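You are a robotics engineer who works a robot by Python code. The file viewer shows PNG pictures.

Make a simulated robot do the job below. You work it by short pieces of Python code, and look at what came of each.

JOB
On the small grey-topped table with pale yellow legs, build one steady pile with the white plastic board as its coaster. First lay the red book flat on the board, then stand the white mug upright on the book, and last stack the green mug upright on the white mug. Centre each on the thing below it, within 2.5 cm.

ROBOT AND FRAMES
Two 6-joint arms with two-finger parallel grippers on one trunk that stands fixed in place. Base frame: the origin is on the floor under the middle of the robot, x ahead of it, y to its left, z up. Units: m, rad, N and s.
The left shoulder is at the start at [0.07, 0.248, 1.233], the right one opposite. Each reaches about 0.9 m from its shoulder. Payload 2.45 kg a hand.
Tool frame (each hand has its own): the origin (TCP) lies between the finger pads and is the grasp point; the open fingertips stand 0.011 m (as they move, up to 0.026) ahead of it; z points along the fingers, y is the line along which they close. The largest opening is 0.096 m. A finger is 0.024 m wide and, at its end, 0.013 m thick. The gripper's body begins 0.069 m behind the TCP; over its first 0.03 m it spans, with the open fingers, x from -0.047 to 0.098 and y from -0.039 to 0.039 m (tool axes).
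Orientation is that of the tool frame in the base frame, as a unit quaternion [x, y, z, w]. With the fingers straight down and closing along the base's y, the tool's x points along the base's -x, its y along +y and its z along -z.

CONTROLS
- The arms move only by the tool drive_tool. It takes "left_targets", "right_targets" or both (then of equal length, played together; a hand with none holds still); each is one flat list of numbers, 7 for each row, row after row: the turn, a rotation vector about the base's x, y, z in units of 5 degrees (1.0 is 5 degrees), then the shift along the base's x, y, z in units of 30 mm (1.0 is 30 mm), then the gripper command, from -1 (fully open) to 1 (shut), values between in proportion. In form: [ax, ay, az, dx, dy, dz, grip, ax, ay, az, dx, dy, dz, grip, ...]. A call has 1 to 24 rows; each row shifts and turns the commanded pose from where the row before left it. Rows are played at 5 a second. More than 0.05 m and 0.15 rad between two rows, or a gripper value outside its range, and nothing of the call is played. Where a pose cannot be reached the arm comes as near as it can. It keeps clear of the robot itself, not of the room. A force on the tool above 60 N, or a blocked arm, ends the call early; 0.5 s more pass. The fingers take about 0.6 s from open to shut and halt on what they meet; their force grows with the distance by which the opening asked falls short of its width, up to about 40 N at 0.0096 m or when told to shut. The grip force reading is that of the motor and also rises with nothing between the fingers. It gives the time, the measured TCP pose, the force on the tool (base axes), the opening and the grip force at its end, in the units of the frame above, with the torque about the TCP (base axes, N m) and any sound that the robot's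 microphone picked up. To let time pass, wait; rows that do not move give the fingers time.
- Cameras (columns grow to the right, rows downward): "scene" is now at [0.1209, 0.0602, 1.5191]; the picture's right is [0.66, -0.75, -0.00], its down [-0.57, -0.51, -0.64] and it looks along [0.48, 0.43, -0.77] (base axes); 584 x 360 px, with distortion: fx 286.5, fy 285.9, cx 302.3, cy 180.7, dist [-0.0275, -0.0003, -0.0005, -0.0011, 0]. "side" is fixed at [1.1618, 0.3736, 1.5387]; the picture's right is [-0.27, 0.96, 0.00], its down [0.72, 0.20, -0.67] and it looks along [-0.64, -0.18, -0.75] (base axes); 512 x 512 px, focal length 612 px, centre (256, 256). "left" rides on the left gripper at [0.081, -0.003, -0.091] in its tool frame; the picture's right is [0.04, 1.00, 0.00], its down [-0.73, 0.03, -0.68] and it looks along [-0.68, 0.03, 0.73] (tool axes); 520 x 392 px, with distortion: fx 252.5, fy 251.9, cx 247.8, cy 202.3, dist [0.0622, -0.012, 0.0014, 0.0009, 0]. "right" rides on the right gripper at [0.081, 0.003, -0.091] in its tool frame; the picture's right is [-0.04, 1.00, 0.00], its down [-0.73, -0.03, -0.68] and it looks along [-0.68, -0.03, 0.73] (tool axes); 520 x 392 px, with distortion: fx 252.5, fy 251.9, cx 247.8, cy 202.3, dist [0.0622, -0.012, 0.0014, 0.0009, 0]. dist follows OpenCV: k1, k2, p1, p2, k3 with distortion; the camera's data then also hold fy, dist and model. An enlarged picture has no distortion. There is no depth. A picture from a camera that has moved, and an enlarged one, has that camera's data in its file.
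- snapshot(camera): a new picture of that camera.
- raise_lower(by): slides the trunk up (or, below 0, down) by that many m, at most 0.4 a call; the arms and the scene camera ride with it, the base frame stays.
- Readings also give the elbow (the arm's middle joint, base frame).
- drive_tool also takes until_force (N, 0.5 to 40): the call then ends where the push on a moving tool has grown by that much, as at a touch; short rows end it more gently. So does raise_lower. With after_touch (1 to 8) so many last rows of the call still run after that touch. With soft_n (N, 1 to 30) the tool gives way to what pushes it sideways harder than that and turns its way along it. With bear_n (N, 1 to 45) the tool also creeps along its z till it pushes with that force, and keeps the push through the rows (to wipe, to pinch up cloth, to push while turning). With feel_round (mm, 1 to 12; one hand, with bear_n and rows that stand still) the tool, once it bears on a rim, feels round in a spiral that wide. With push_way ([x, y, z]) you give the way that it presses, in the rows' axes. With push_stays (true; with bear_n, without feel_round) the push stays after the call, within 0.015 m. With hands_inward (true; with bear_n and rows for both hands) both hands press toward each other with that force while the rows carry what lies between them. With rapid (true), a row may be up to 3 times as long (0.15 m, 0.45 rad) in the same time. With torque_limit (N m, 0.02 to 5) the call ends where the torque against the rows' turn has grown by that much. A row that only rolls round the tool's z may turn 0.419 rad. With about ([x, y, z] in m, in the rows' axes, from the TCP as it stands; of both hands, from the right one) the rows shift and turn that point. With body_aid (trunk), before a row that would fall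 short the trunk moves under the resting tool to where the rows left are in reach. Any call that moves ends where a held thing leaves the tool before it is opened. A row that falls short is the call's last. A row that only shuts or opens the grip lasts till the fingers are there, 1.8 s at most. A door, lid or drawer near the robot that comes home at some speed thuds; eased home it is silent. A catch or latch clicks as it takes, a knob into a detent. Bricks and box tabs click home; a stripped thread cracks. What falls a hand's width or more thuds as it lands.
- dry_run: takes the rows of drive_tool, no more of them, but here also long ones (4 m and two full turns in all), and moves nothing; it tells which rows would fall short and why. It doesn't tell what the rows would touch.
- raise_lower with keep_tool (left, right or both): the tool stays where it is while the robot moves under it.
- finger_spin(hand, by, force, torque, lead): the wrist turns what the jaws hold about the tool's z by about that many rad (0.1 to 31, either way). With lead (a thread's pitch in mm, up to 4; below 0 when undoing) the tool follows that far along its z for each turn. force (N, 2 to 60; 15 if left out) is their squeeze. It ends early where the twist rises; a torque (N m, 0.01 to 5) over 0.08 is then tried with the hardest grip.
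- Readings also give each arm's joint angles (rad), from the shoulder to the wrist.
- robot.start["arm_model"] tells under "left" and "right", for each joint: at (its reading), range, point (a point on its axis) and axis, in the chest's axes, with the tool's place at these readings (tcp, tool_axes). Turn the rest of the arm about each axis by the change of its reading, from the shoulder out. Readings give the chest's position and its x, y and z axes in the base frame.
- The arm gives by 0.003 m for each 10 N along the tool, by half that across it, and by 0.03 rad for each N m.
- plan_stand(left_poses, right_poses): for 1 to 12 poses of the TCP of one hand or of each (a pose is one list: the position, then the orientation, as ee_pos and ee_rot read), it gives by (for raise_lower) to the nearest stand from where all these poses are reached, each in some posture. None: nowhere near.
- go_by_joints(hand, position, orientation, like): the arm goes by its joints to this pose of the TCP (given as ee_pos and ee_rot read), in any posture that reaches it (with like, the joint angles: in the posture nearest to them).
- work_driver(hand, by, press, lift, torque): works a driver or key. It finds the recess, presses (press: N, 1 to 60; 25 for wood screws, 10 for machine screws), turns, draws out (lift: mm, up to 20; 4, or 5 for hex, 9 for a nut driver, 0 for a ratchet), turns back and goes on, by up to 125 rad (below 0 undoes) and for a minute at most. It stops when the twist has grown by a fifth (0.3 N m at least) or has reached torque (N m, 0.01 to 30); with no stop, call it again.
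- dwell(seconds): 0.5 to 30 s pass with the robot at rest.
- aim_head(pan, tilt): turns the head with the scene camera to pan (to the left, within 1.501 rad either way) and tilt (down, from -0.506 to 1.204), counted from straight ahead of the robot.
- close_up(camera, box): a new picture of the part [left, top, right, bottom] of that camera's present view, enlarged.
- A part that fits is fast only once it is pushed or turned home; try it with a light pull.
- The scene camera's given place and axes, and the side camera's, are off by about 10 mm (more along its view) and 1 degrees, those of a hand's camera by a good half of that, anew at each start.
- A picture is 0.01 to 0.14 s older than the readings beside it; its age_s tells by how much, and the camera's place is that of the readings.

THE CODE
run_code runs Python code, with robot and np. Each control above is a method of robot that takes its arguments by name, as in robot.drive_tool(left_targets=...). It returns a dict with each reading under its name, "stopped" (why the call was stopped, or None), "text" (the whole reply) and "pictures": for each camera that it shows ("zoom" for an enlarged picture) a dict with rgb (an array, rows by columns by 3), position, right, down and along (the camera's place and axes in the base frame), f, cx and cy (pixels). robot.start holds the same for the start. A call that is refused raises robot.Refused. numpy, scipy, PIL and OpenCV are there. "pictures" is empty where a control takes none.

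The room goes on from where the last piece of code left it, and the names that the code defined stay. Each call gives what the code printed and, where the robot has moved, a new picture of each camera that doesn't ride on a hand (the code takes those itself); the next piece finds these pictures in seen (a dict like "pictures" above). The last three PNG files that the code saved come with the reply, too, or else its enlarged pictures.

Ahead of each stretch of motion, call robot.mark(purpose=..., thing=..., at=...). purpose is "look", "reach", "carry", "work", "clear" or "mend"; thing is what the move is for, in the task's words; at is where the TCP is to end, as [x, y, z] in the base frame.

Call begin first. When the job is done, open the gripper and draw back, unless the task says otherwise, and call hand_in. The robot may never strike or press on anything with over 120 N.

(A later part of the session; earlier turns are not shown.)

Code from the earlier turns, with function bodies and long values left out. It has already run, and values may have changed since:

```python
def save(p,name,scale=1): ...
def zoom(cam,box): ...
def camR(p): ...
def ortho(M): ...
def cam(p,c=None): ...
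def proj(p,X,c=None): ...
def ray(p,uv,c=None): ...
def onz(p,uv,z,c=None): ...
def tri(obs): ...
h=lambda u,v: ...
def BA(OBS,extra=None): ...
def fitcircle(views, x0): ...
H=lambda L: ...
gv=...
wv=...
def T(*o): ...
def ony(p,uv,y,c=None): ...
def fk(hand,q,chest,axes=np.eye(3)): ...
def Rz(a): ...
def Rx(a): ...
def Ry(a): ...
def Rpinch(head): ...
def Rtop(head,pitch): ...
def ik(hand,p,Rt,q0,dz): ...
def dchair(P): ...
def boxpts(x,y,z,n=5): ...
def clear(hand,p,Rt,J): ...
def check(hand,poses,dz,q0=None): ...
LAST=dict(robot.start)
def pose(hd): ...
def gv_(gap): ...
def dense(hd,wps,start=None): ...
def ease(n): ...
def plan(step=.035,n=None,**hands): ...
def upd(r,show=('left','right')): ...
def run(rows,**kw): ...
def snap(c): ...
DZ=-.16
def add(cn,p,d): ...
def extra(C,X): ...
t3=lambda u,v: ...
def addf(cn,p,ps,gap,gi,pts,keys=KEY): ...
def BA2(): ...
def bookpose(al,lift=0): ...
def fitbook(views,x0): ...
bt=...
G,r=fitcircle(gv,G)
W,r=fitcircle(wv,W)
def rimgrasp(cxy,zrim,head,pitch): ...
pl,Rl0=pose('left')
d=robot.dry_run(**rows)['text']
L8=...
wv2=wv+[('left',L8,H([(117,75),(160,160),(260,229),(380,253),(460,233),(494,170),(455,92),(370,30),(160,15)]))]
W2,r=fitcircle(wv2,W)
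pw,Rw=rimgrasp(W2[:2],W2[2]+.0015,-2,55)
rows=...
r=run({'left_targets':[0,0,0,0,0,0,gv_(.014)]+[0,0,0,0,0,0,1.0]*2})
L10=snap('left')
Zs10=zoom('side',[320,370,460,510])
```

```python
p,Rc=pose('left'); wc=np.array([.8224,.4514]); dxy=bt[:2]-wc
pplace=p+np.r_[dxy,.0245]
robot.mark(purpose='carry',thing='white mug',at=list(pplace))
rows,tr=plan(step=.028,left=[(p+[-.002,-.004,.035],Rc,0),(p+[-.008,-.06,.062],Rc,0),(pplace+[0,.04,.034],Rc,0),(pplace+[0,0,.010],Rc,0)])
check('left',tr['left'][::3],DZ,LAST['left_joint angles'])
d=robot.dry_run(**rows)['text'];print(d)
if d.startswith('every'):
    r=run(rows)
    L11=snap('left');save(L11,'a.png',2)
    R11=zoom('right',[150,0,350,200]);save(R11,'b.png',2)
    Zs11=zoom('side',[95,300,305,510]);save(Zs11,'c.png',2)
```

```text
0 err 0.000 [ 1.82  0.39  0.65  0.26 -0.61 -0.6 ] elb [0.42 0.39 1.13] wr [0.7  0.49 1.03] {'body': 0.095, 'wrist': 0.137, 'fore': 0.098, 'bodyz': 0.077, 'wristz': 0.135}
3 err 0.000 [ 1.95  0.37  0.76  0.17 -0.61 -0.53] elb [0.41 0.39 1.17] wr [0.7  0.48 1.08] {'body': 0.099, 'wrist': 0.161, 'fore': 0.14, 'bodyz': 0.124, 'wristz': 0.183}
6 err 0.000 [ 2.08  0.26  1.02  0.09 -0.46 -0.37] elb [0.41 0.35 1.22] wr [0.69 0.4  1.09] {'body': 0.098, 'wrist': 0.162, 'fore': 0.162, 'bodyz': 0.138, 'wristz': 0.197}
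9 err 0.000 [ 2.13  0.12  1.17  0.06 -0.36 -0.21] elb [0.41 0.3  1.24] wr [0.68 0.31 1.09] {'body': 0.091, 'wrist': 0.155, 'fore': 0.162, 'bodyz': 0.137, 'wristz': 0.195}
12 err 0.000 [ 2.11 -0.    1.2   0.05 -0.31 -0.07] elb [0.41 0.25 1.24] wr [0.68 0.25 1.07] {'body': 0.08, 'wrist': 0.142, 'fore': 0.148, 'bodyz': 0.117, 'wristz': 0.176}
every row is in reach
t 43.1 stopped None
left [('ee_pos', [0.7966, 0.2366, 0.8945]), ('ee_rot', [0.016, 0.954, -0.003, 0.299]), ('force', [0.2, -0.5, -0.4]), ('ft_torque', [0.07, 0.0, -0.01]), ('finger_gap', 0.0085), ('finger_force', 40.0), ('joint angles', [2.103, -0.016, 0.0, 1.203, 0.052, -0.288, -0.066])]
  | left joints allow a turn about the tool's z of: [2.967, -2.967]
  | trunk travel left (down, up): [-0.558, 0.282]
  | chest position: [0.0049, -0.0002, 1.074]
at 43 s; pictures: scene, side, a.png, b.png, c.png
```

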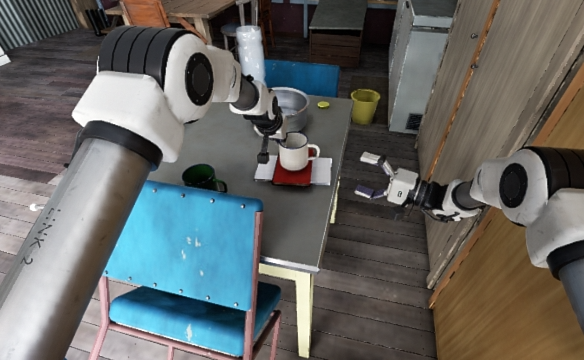

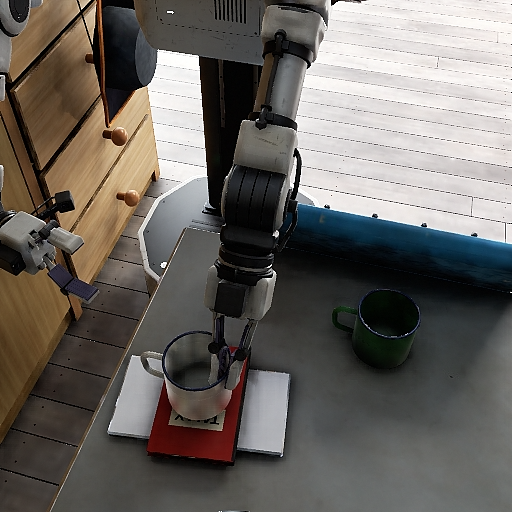

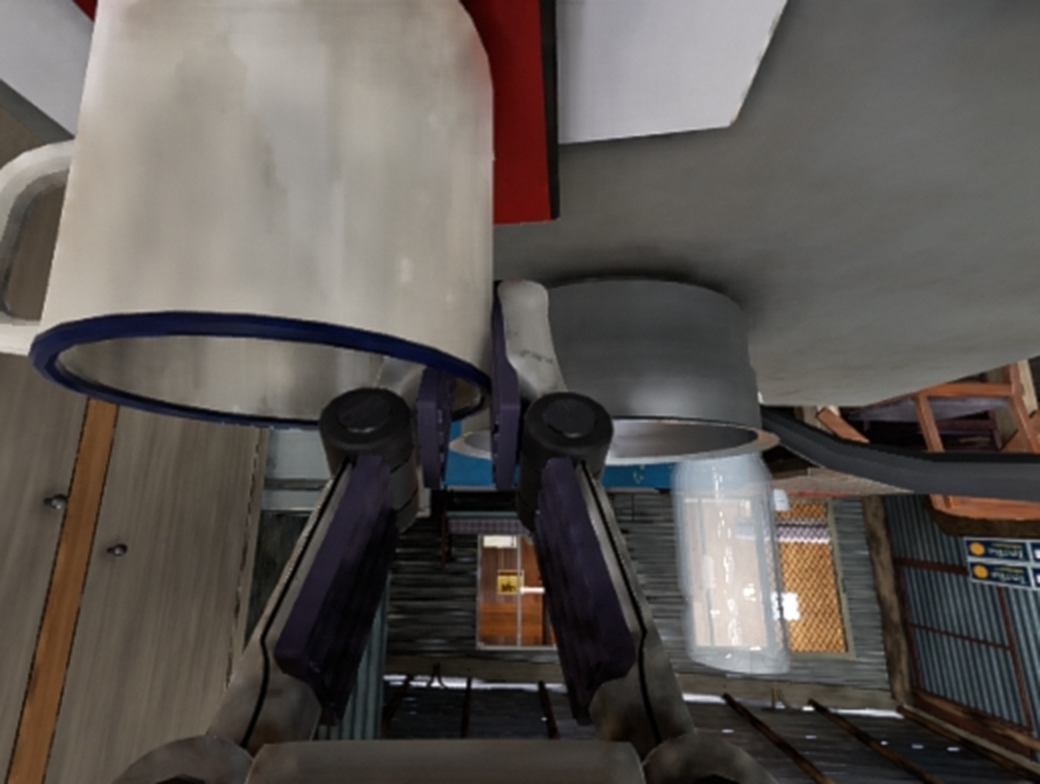

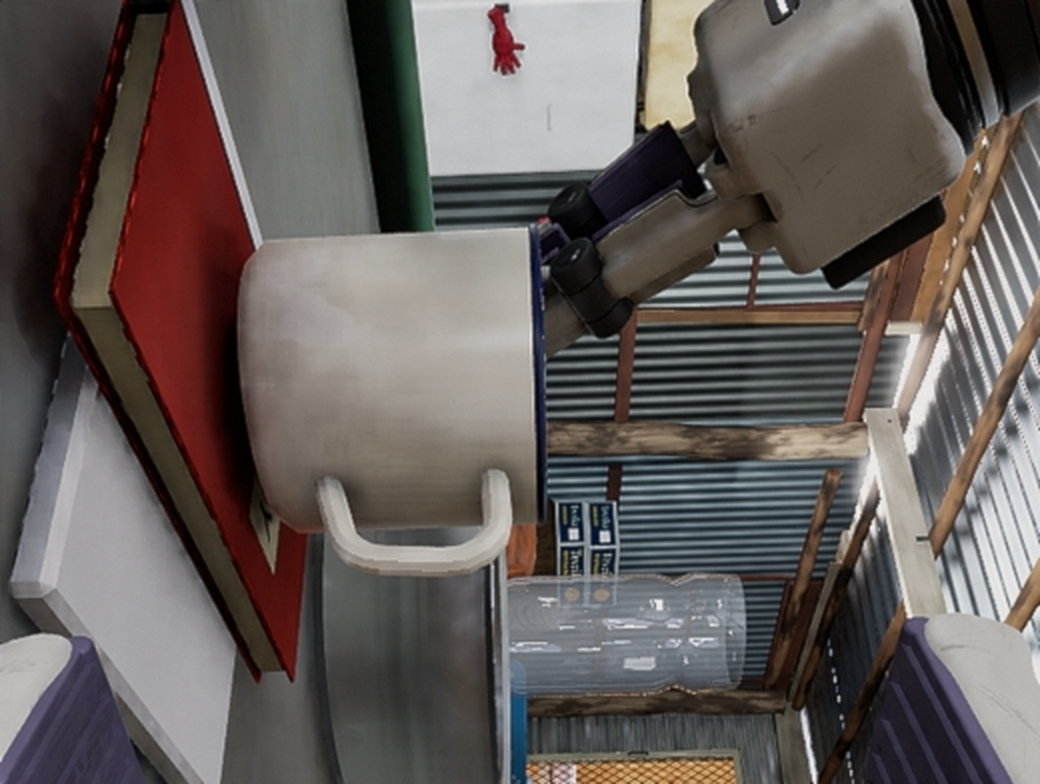

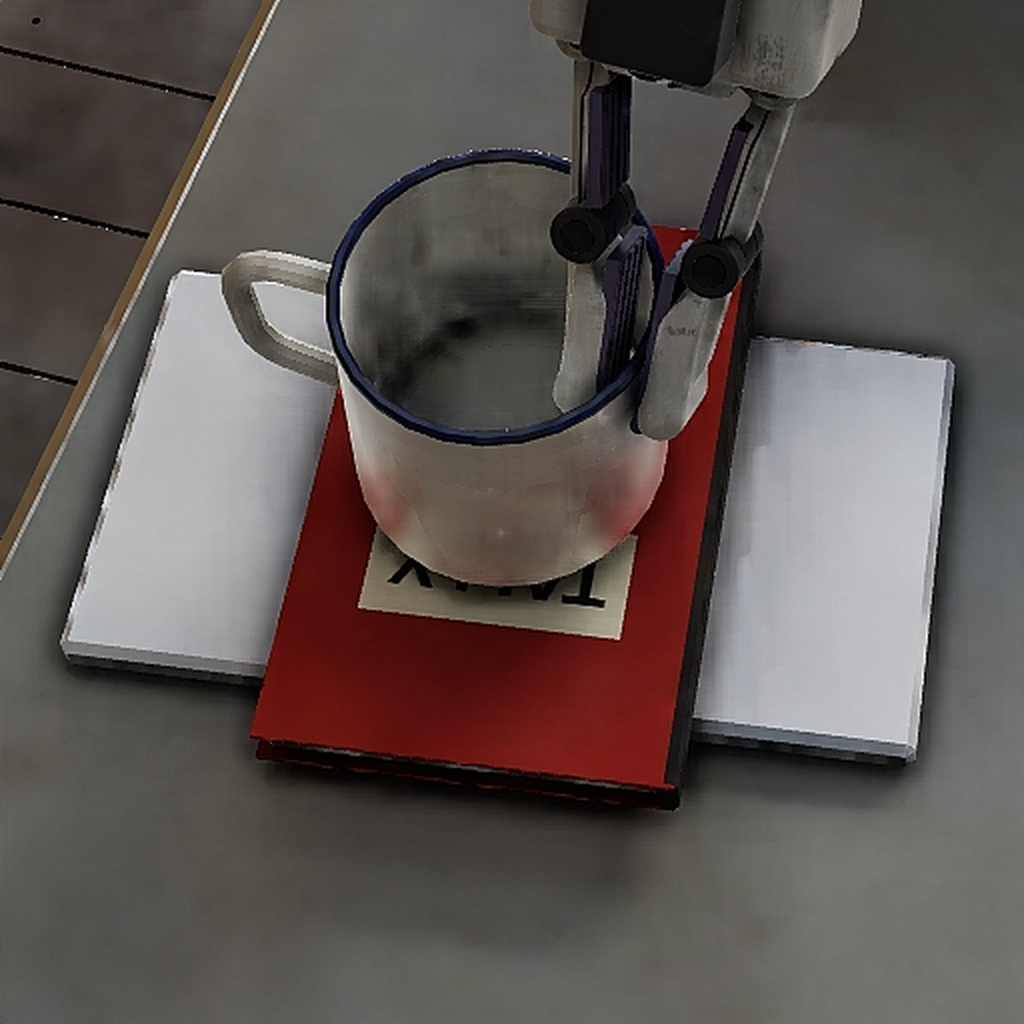

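```python
r=run({'left_targets':[0,0,0,0,.0002/.03,-.004/.03,1.]+[0,0,0,0,.0002/.03,-.002/.03,1.]*5},until_force=3)
R12=zoom('right',[150,0,350,200]);save(R12,'b.png',2)
```

```text
t 44.9 stopped stopped in row 6 (left hand): the force on the tool changed by as much as was asked; the commanded pose now lies on the row's line, as far along as the tool got
left [('ee_pos', [0.7971, 0.2392, 0.887]), ('ee_rot', [0.017, 0.954, -0.004, 0.299]), ('force', [-1.0, -0.2, -0.1]), ('ft_torque', [0.02, 0.02, 0.0]), ('finger_gap', 0.0085), ('finger_force', 39.7), ('joint angles', [2.084, -0.012, 0.0, 1.194, 0.058, -0.278, -0.073])]
  | left joints allow a turn about the tool's z of: [2.967, -2.967]
  | trunk travel left (down, up): [-0.558, 0.282]
  | chest position: [0.0045, -0.0004, 1.074]
  | stopped in row 6 (left hand): the force on the tool changed by as much as was asked; the commanded pose now lies on the row's line, as far along as the tool got
at 45 s; pictures: scene, side, b.png
```

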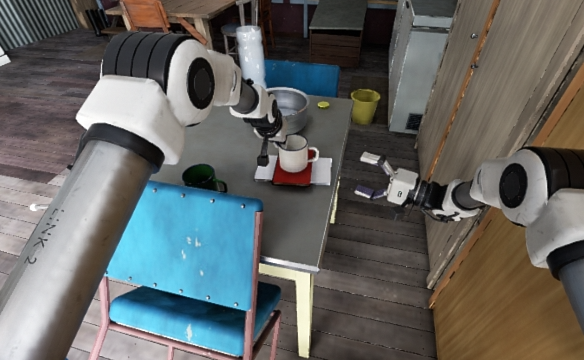

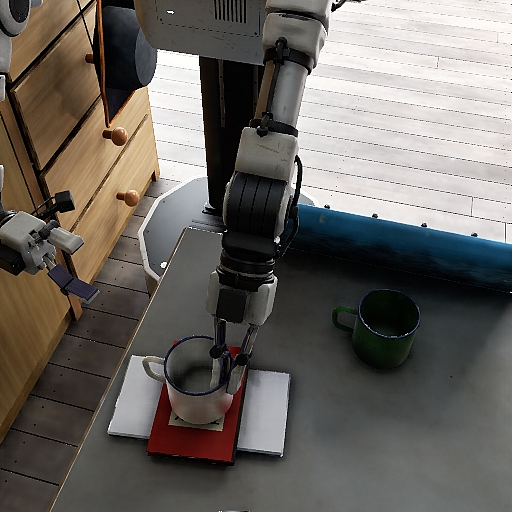

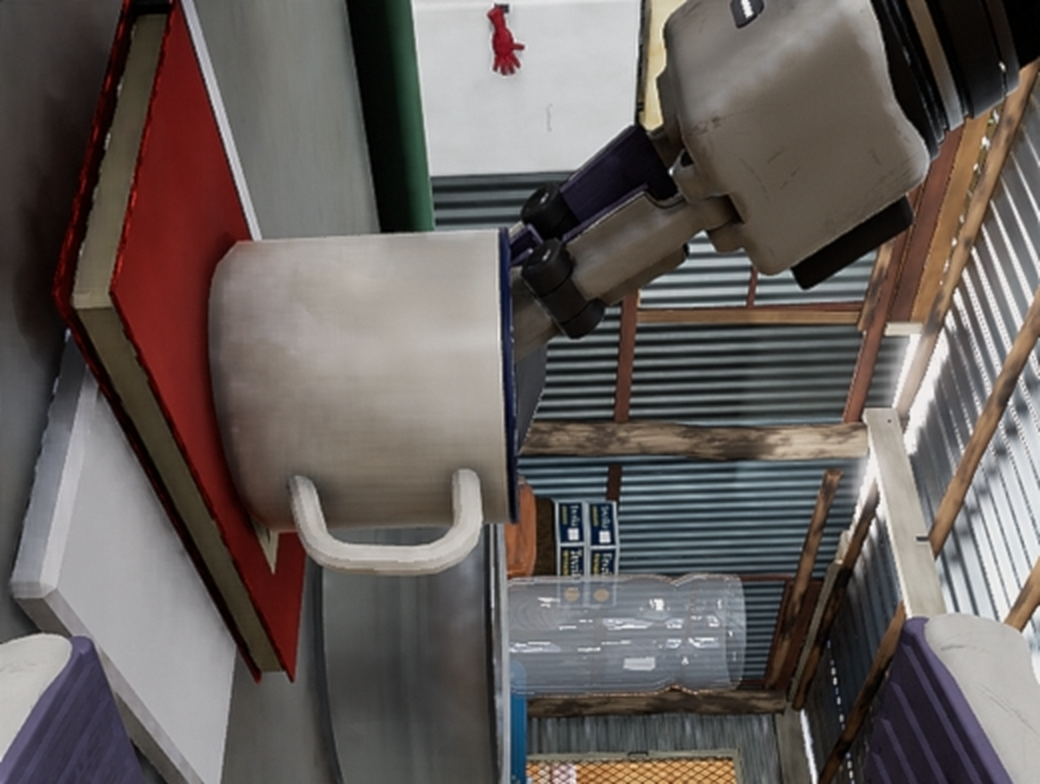

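```python
PL12=pose('left')
p,Rc=pose('left')
pgm,Rgm=rimgrasp(G[:2]+[0,.0003],.8646,-65,57)
rows,tr=plan(step=.032,left=[(p+[-.004,0,.035],Rc,.03),(p+[-.018,.02,.064],Rtop(-8,55),.032),([.70,.40,.945],Rtop(-56,57),.034),(pgm+[0,0,.055],Rgm,.034)])
check('left',tr['left'][::2]+[('grasp',pgm,Rgm)],DZ,LAST['left_joint angles'])
robot.mark(purpose='clear',thing='white mug',at=list(p+[-.018,.02,.064]))
r=run({'left_targets':[0,0,0,0,0,-.0005/.03,gv_(.016)]+[0,0,0,0,0,0,gv_(.03)]})
rows,tr=plan(step=.032,left=[(p+[-.004,0,.035],Rc,.03),(p+[-.018,.02,.064],Rtop(-8,55),.032),([.70,.40,.945],Rtop(-56,57),.034),(pgm+[0,0,.055],Rgm,.034)])
d=robot.dry_run(**rows)['text'];print(d)
if d.startswith('every') and LAST['left_finger_gap']>.025:
    robot.mark(purpose='reach',thing='green mug',at=list(pgm))
    r=run(rows)
    L13=snap('left');save(L13,'a.png',2)
    Zs13=zoom('side',[130,315,260,445]);save(Zs13,'b.png',2)
    Zc13=zoom('scene',[255,115,335,195]);save(Zc13,'c.png',2)
    R13=zoom('right',[150,0,350,200])
```

```text
0 err 0.000 [ 2.08 -0.01  1.19  0.06 -0.29 -0.07] elb [0.42 0.24 1.23] wr [0.68 0.24 1.06] {'body': 0.077, 'wrist': 0.135, 'fore': 0.136, 'bodyz': 0.102, 'wristz': 0.161}
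2 err 0.000 [ 2.15 -0.01  1.21  0.05 -0.33 -0.07] elb [0.41 0.24 1.25] wr [0.68 0.24 1.09] {'body': 0.088, 'wrist': 0.151, 'fore': 0.162, 'bodyz': 0.137, 'wristz': 0.196}
4 err 0.000 [ 2.24  0.1   1.3   0.33 -0.37 -0.59] elb [0.39 0.29 1.28] wr [0.66 0.3  1.12] {'body': 0.084, 'wrist': 0.153, 'fore': 0.177, 'bodyz': 0.166, 'wristz': 0.224}
6 err 0.000 [ 2.26  0.22  1.32  0.45 -0.48 -0.99] elb [0.38 0.33 1.28] wr [0.65 0.35 1.12] {'body': 0.072, 'wrist': 0.144, 'fore': 0.173, 'bodyz': 0.166, 'wristz': 0.225}
8 err 0.000 [ 2.26  0.32  1.28  0.45 -0.63 -1.25] elb [0.37 0.37 1.27] wr [0.64 0.41 1.12] {'body': 0.065, 'wrist': 0.137, 'fore': 0.17, 'bodyz': 0.166, 'wristz': 0.224}
10 err 0.000 [ 2.23  0.41  1.2   0.4  -0.81 -1.45] elb [0.36 0.4  1.26] wr [0.64 0.46 1.12] {'body': 0.06, 'wrist': 0.13, 'fore': 0.167, 'bodyz': 0.165, 'wristz': 0.222}
12 err 0.000 [ 2.2   0.5   1.11  0.34 -0.99 -1.65] elb [0.36 0.43 1.24] wr [0.63 0.51 1.11] {'body': 0.049, 'wrist': 0.115, 'fore': 0.157, 'bodyz': 0.158, 'wristz': 0.214}
14 err 0.000 [ 2.15  0.56  1.06  0.32 -1.06 -1.77] elb [0.36 0.45 1.22] wr [0.63 0.54 1.09] {'body': 0.035, 'wrist': 0.09, 'fore': 0.134, 'bodyz': 0.136, 'wristz': 0.192}
grasp err 0.000 [ 2.05  0.55  1.06  0.39 -1.   -1.86] elb [0.37 0.45 1.19] wr [0.63 0.54 1.03] {'body': 0.022, 'wrist': 0.054, 'fore': 0.089, 'bodyz': 0.081, 'wristz': 0.137}
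t 45.8 stopped None
left [('ee_pos', [0.7974, 0.2388, 0.8854]), ('ee_rot', [0.017, 0.953, -0.002, 0.301]), ('force', [0.1, -0.4, 0.8]), ('ft_torque', [0.02, 0.01, 0.03]), ('finger_gap', 0.0292), ('finger_force', 0.0), ('joint angles', [2.086, -0.012, 0.0, 1.203, 0.054, -0.264, -0.07])]
  | left joints allow a turn about the tool's z of: [2.967, -2.967]
  | trunk travel left (down, up): [-0.558, 0.282]
  | chest position: [0.0047, -0.0003, 1.074]
every row is in reach
t 49.1 stopped None
left [('ee_pos', [0.6738, 0.4405, 0.9153]), ('ee_rot', [0.514, 0.809, -0.153, 0.241]), ('force', [0.6, -0.5, 0.3]), ('ft_torque', [-0.01, -0.02, -0.03]), ('finger_gap', 0.0323), ('finger_force', 0.0), ('joint angles', [2.154, 0.557, 0.0, 1.065, 0.325, -1.063, -1.777])]
  | left joints allow a turn about the tool's z of: [1.222, -4.712]
  | trunk travel left (down, up): [-0.558, 0.282]
  | chest position: [0.0057, 0.0022, 1.0721]
at 49 s; pictures: scene, side, a.png, b.png, c.png
```

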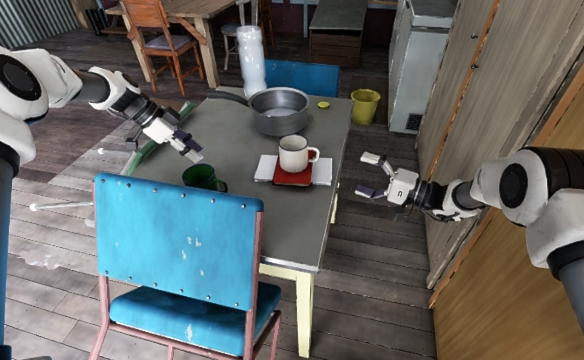

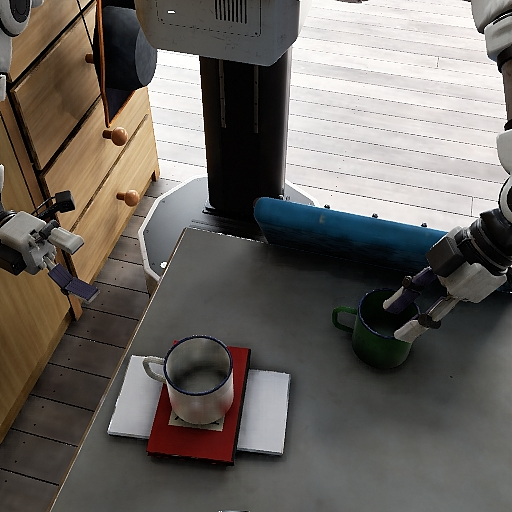

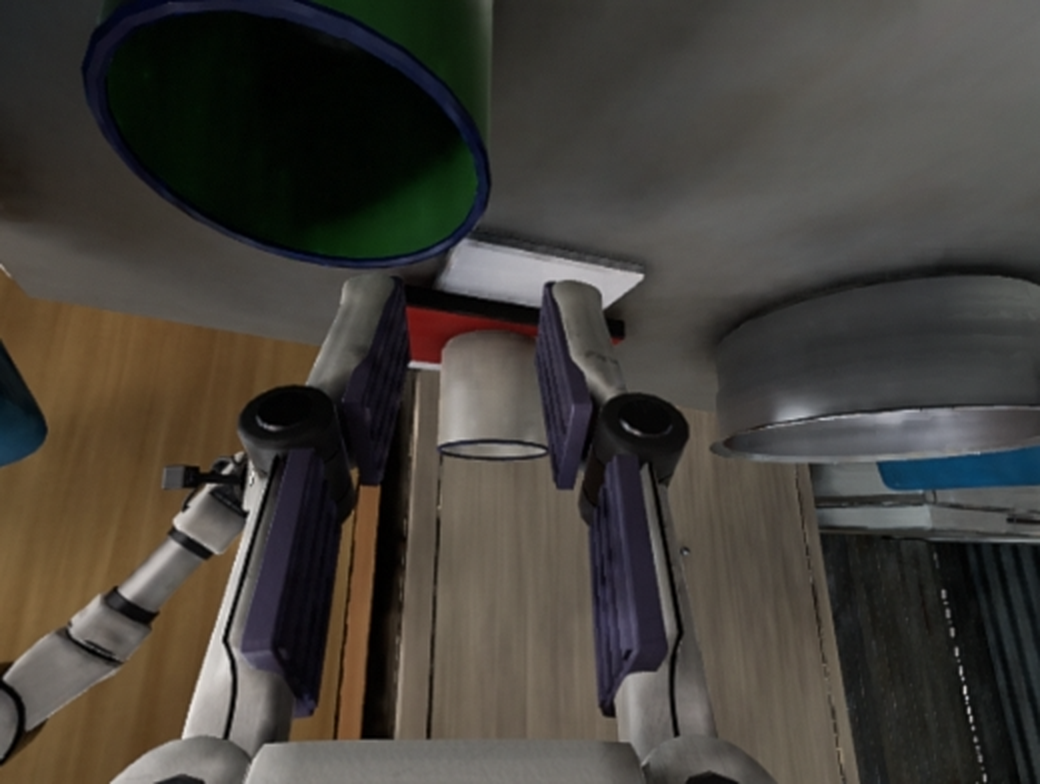

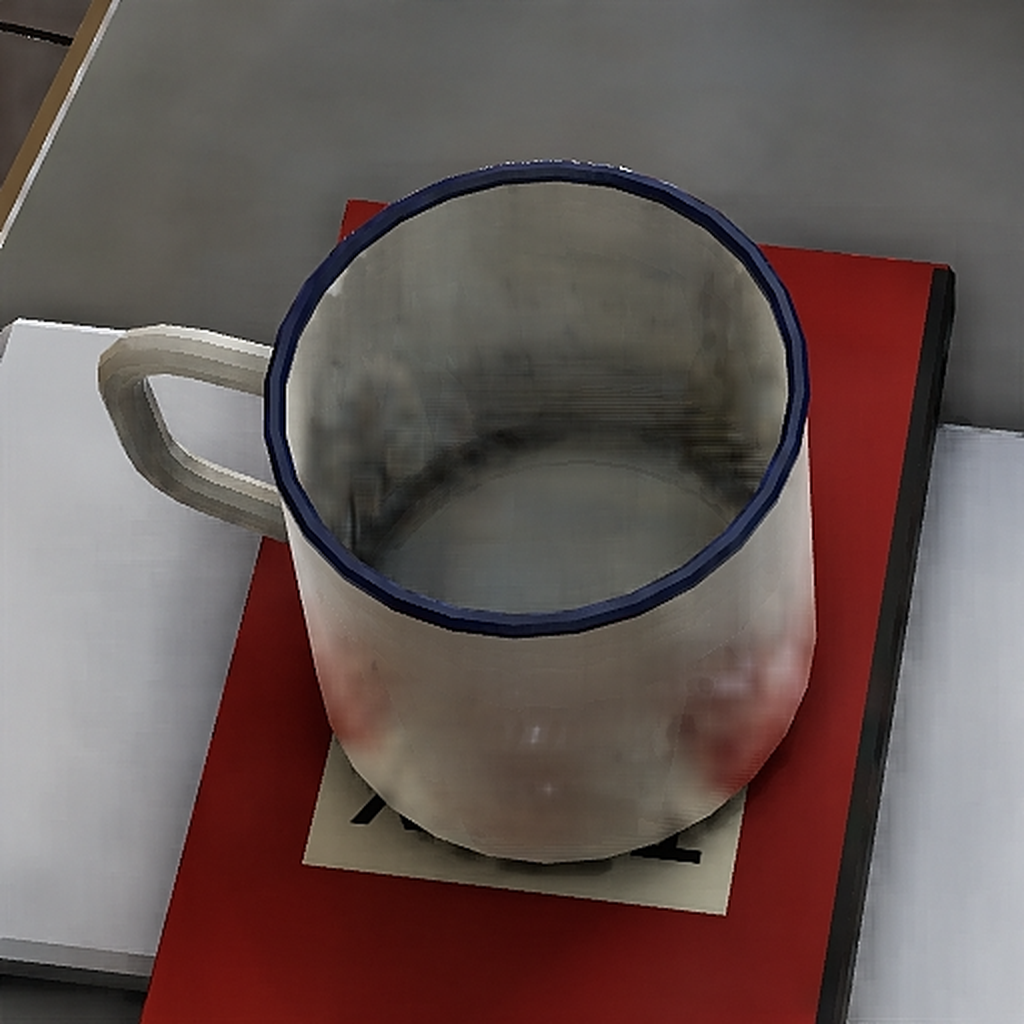

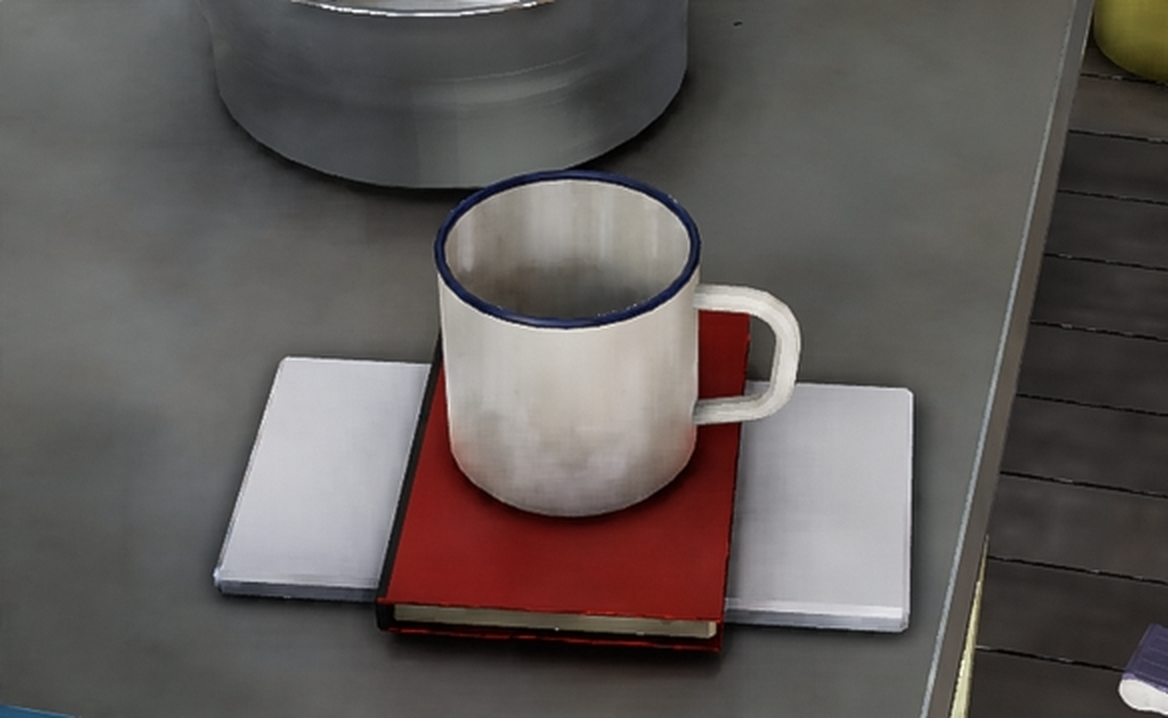

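```python
wv3=[('side',Zs13,H([(550,172),(276,410),(520,624),(797,385),(370,232),(715,222),(345,565),(720,550)])),
     ('scene',Zc13,H([(572,175),(440,252),(565,323),(695,247),(480,196),(660,195),(480,305),(660,299)]))]
W3,r=fitcircle(wv3,[.8,.2,.888,.04]);print(W3,r.round(1),W3[:2]-bt[:2])
gv2=gv+[('left',L13,H([(95,70),(140,168),(240,236),(360,263),(450,243),(484,180),(445,100),(355,32),(150,8)]))]
G2,r=fitcircle(gv2,G);print(G2,r.round(1))
pgm,Rgm=rimgrasp(G2[:2],.8646,-65,57);print(pgm)
if np.linalg.norm(G2[:3]-G[:3])<.005:
    rows,tr=plan(n=5,left=[(pgm,Rgm,.03)])
    r=run(rows)
    L14=snap('left');save(L14,'a.png',2); PL14=pose('left')
    if r['stopped'] is None and np.linalg.norm(LAST['left_force'])<3:
        r=run({'left_targets':[0,0,0,0,0,0,gv_(.014)]+[0,0,0,0,0,0,1.0]*2})
        L15=snap('left');save(L15,'b.png',2); PL15=pose('left')
        Zs15=zoom('side',[320,270,435,385]);save(Zs15,'c.png',2)
```

```text
[0.8012 0.2012 0.887  0.0408] [-0.2 -0.1 -0.2 -0.2  0.   0.2  0.4 -0.1 -0.2  0.  -0.1 -0.3  0.2  0.4  0.3  0. ] [-0.0001  0.0012]
[0.6414 0.4207 0.8631 0.0406] [-0.1  0.   0.3  0.3  0.2 -1.1 -0.4  0.5 -1.3  0.1  1.   0.6 -0.7 -1.1  1.6 -1.1 -0.1  1.6  0.4 -0.8 -1.1  0.2  0.4  0.6  0.5  0.8  0.  -1.3 -0.7
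  1.6 -0.8  1.2  0.6  0.4 -0.9 -1.  -1.2 -0.8  0.3  1.1]
[0.6733 0.44   0.8616]
t 51.1 stopped None
left [('ee_pos', [0.6728, 0.4392, 0.862]), ('ee_rot', [0.514, 0.809, -0.155, 0.24]), ('force', [0.1, 0.7, 0.7]), ('ft_torque', [-0.02, 0.0, -0.01]), ('finger_gap', 0.0293), ('finger_force', 0.0), ('joint angles', [2.056, 0.555, 0.0, 1.059, 0.393, -1.005, -1.855])]
  | left joints allow a turn about the tool's z of: [1.047, -4.712]
  | trunk travel left (down, up): [-0.558, 0.282]
  | chest position: [0.0058, 0.0023, 1.0721]
t 52.3 stopped None
left [('ee_pos', [0.6731, 0.4396, 0.862]), ('ee_rot', [0.515, 0.81, -0.151, 0.237]), ('force', [-0.3, 0.6, 0.4]), ('ft_torque', [0.0, -0.1, 0.01]), ('finger_gap', 0.008), ('finger_force', 39.9), ('joint angles', [2.061, 0.555, 0.0, 1.066, 0.384, -0.998, -1.852])]
  | left joints allow a turn about the tool's z of: [1.047, -4.712]
  | trunk travel left (down, up): [-0.558, 0.282]
  | chest position: [0.0058, 0.0024, 1.0721]
at 52 s; pictures: scene, side, a.png, b.png, c.png
```

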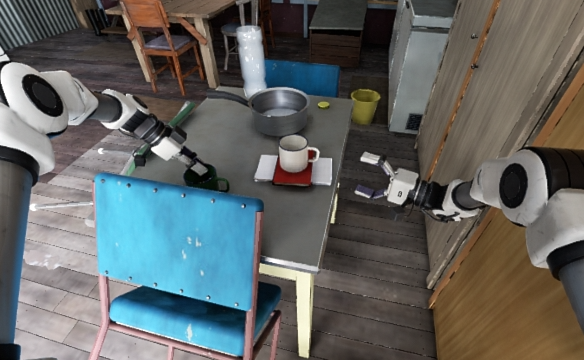

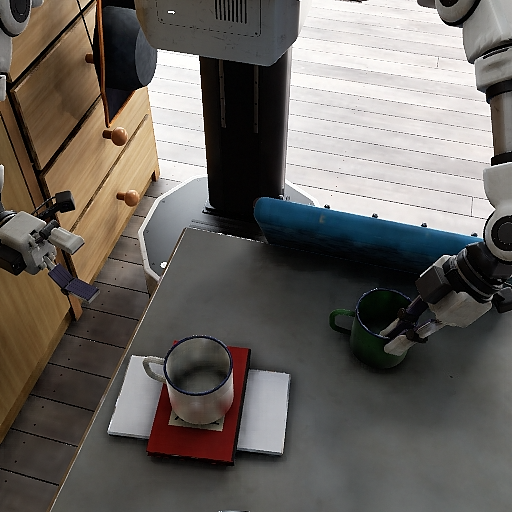

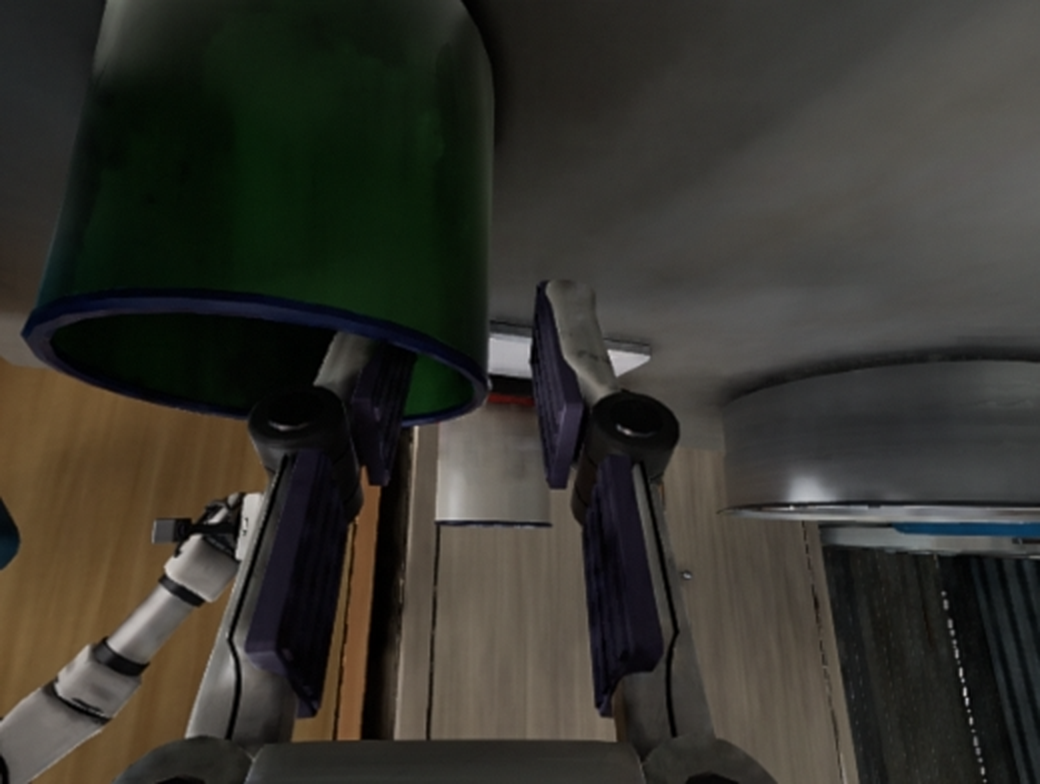

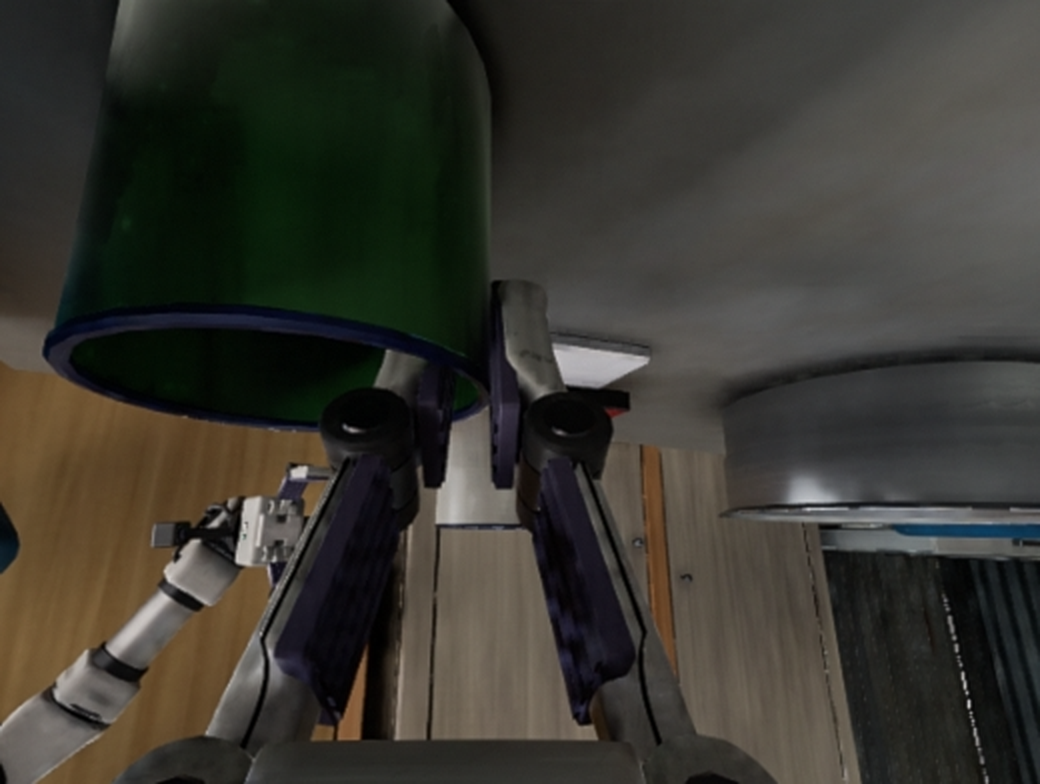

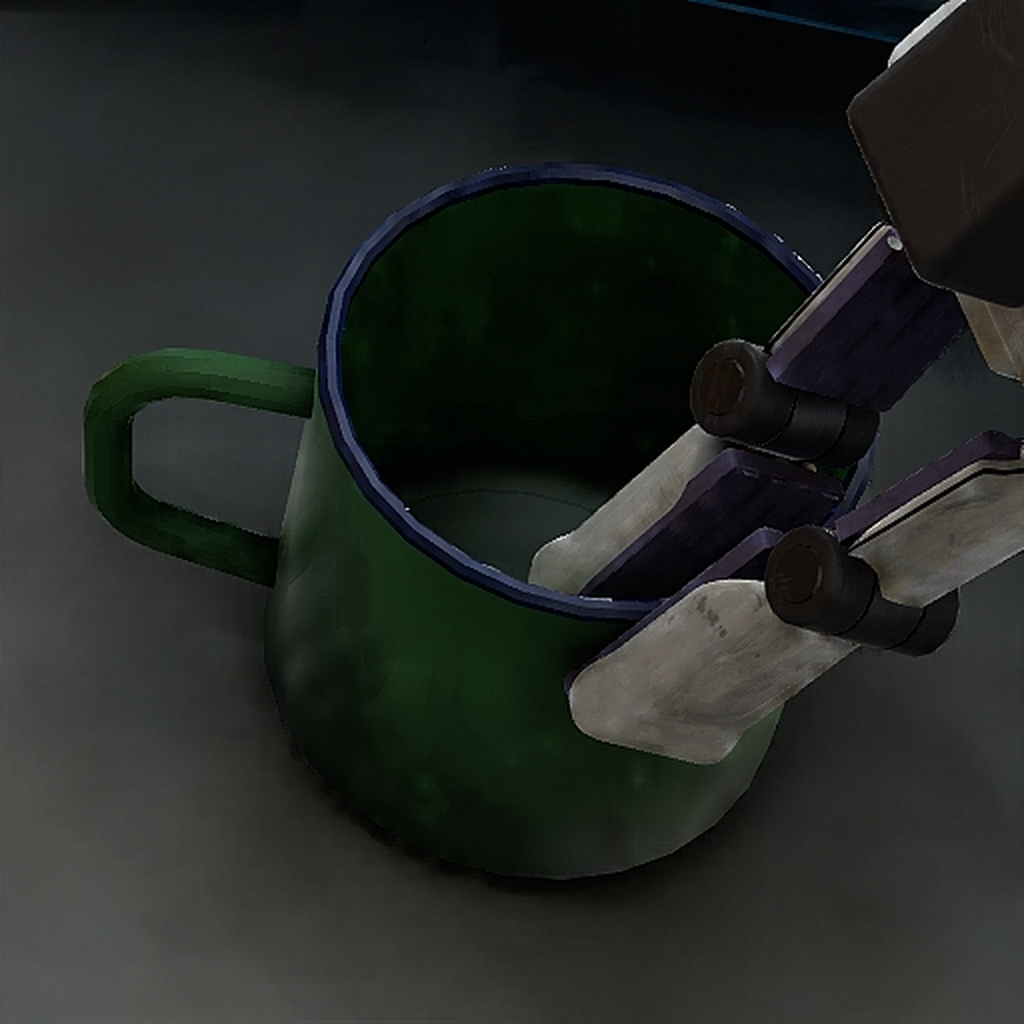

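```python
p,Rc=pose('left'); gc=np.array([.6425,.418,p[2]])
YAW=40
off=Rz(YAW)@(p-gc); pst=np.r_[W3[:2],p[2]+.109]+off
robot.mark(purpose='carry',thing='green mug',at=list(pst))
rows,tr=plan(step=.028,left=[(p+[.004,-.003,.05],Rc,0),(p+[.035,-.05,.135],Rz(10)@Rc,0),(pst+[-.022,.035,.036],Rz(YAW-4)@Rc,0),(pst+[0,0,.013],Rz(YAW)@Rc,0)])
check('left',tr['left'][::3],DZ,LAST['left_joint angles'])
d=robot.dry_run(**rows)['text'];print(d)
if d.startswith('every'):
    r=run(rows)
    L16=snap('left')
    R16=zoom('right',[180,10,380,190]);save(R16,'a.png',2)
    Zs16=zoom('side',[115,280,275,440]);save(Zs16,'b.png',2)
    Zc16=zoom('scene',[255,100,335,185]);save(Zc16,'c.png',2)
```

```text
0 err 0.000 [ 2.06  0.55  1.07  0.38 -1.   -1.85] elb [0.37 0.45 1.19] wr [0.63 0.54 1.04] {'body': 0.021, 'wrist': 0.054, 'fore': 0.09, 'bodyz': 0.082, 'wristz': 0.138}
3 err 0.000 [ 2.16  0.54  1.06  0.32 -1.06 -1.75] elb [0.36 0.44 1.22] wr [0.63 0.54 1.09] {'body': 0.038, 'wrist': 0.096, 'fore': 0.139, 'bodyz': 0.14, 'wristz': 0.196}
6 err 0.000 [ 2.27  0.45  1.08  0.32 -1.03 -1.49] elb [0.35 0.41 1.27] wr [0.64 0.49 1.17] {'body': 0.097, 'wrist': 0.168, 'fore': 0.209, 'bodyz': 0.215, 'wristz': 0.271}
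9 err 0.000 [ 2.26  0.29  1.1   0.38 -0.85 -1.18] elb [0.37 0.36 1.28] wr [0.66 0.4  1.18] {'body': 0.119, 'wrist': 0.194, 'fore': 0.226, 'bodyz': 0.225, 'wristz': 0.281}
12 err 0.000 [ 2.19  0.11  0.99  0.36 -0.74 -0.79] elb [0.4  0.29 1.26] wr [0.7  0.31 1.18] {'body': 0.143, 'wrist': 0.217, 'fore': 0.23, 'bodyz': 0.223, 'wristz': 0.279}
every row is in reach
t 54.1 stopped stopped in row 7 (left hand): the held thing left the tool; the commanded pose is now the measured one
left [('ee_pos', [0.7049, 0.394, 0.9921]), ('ee_rot', [0.449, 0.847, -0.135, 0.248]), ('force', [0.2, 0.1, -0.2]), ('ft_torque', [0.01, -0.01, 0.01]), ('finger_gap', 0.0002), ('finger_force', 29.1), ('joint angles', [2.271, 0.447, 0.0, 1.08, 0.325, -1.03, -1.499])]
  | left joints allow a turn about the tool's z of: [1.396, -4.363]
  | trunk travel left (down, up): [-0.558, 0.282]
  | chest position: [0.0059, 0.0025, 1.0721]
  | stopped in row 7 (left hand): the held thing left the tool; the commanded pose is now the measured one
at 54 s; pictures: scene, side, a.png, b.png, c.png
```

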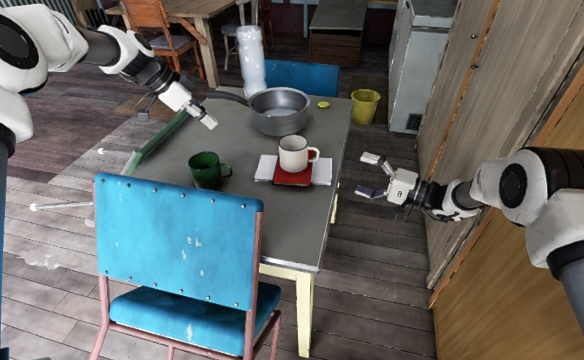

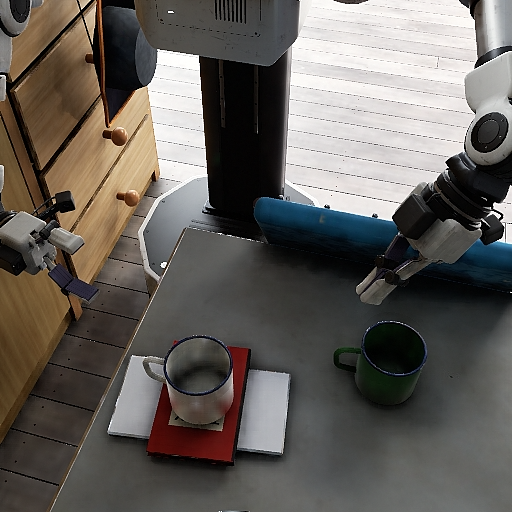

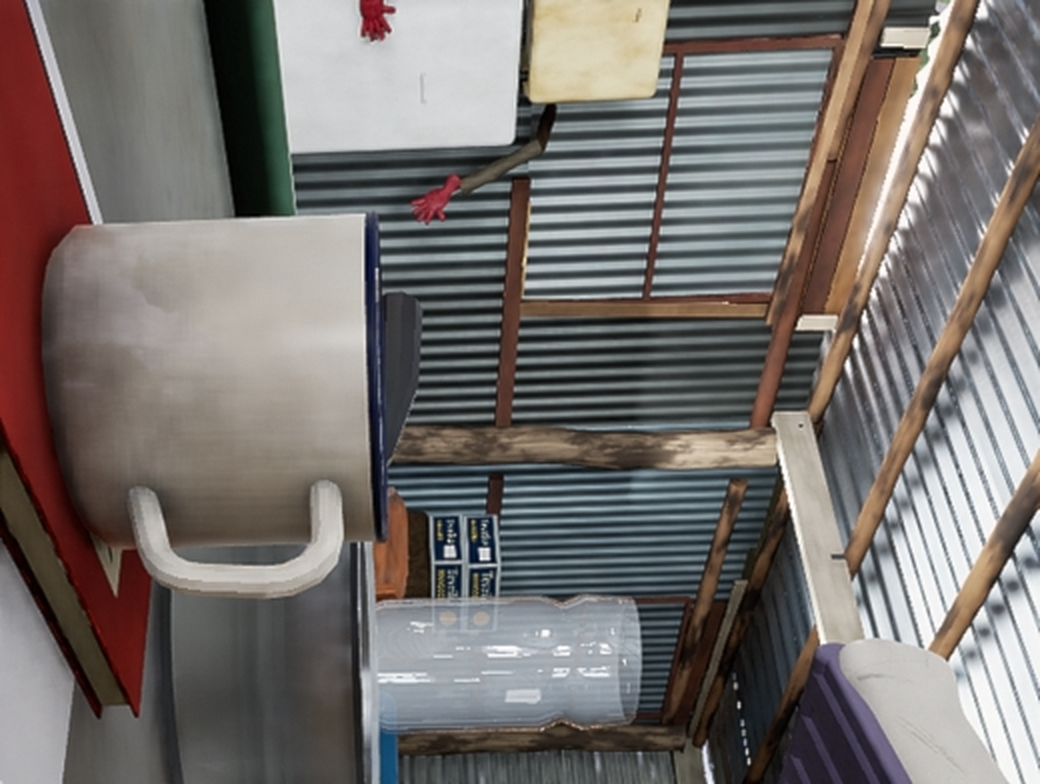

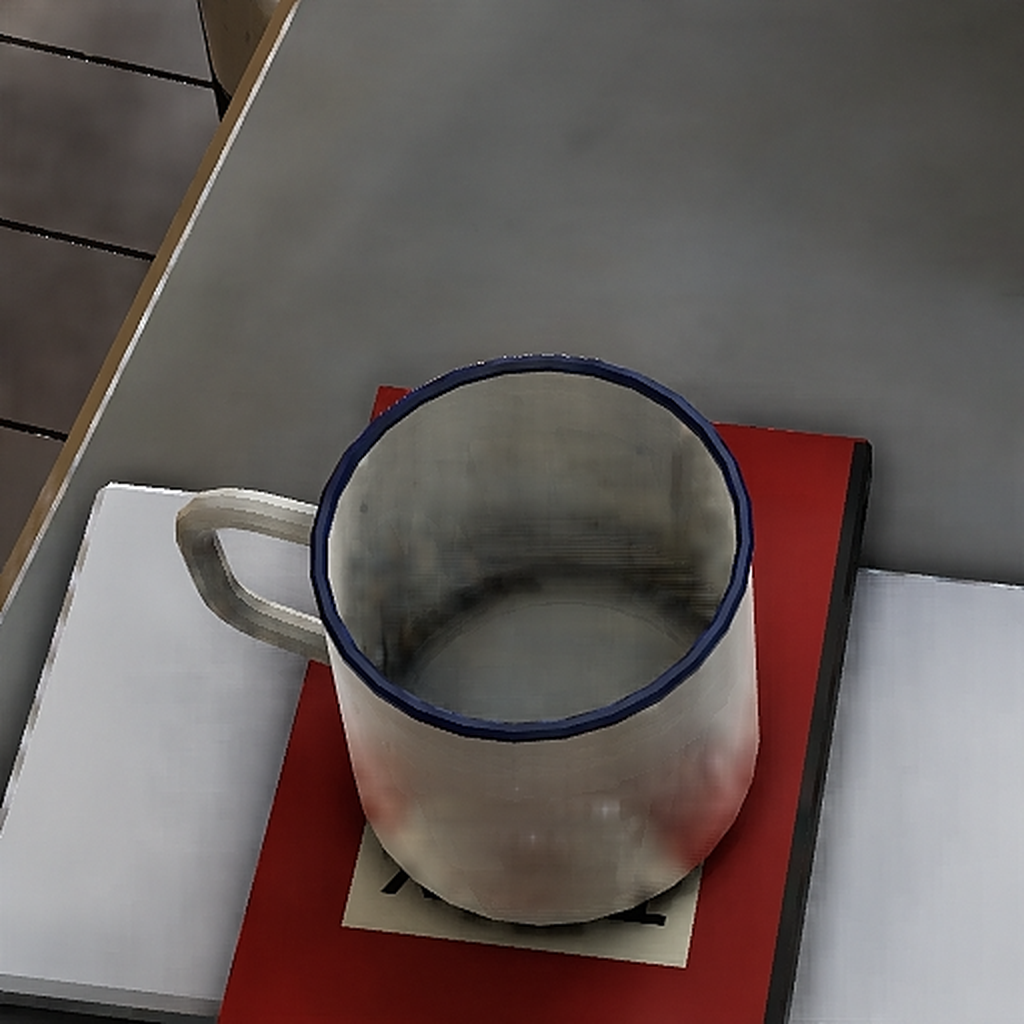

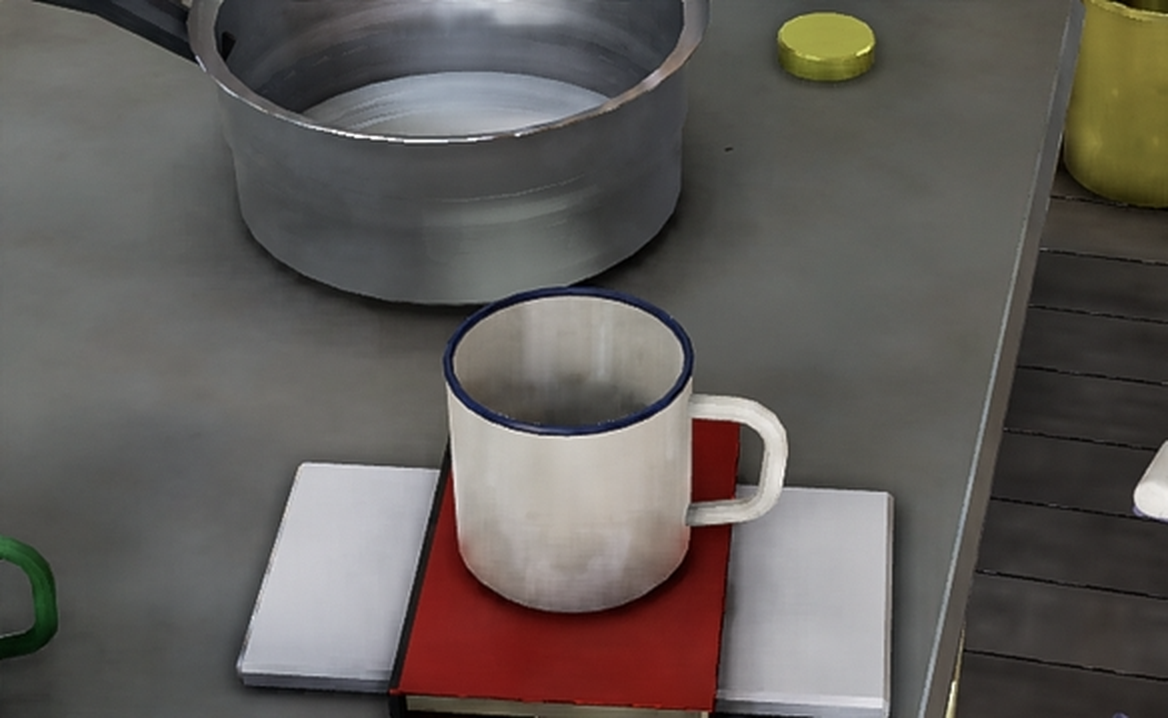

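```python
Zs17=zoom('side',[320,300,440,420]);save(Zs17,'a.png',2)
Zc17=zoom('scene',[175,135,250,200]);save(Zc17,'b.png',2)
save(L16,'c.png',2)
```

```text
at 54 s; pictures: a.png, b.png, c.png
```

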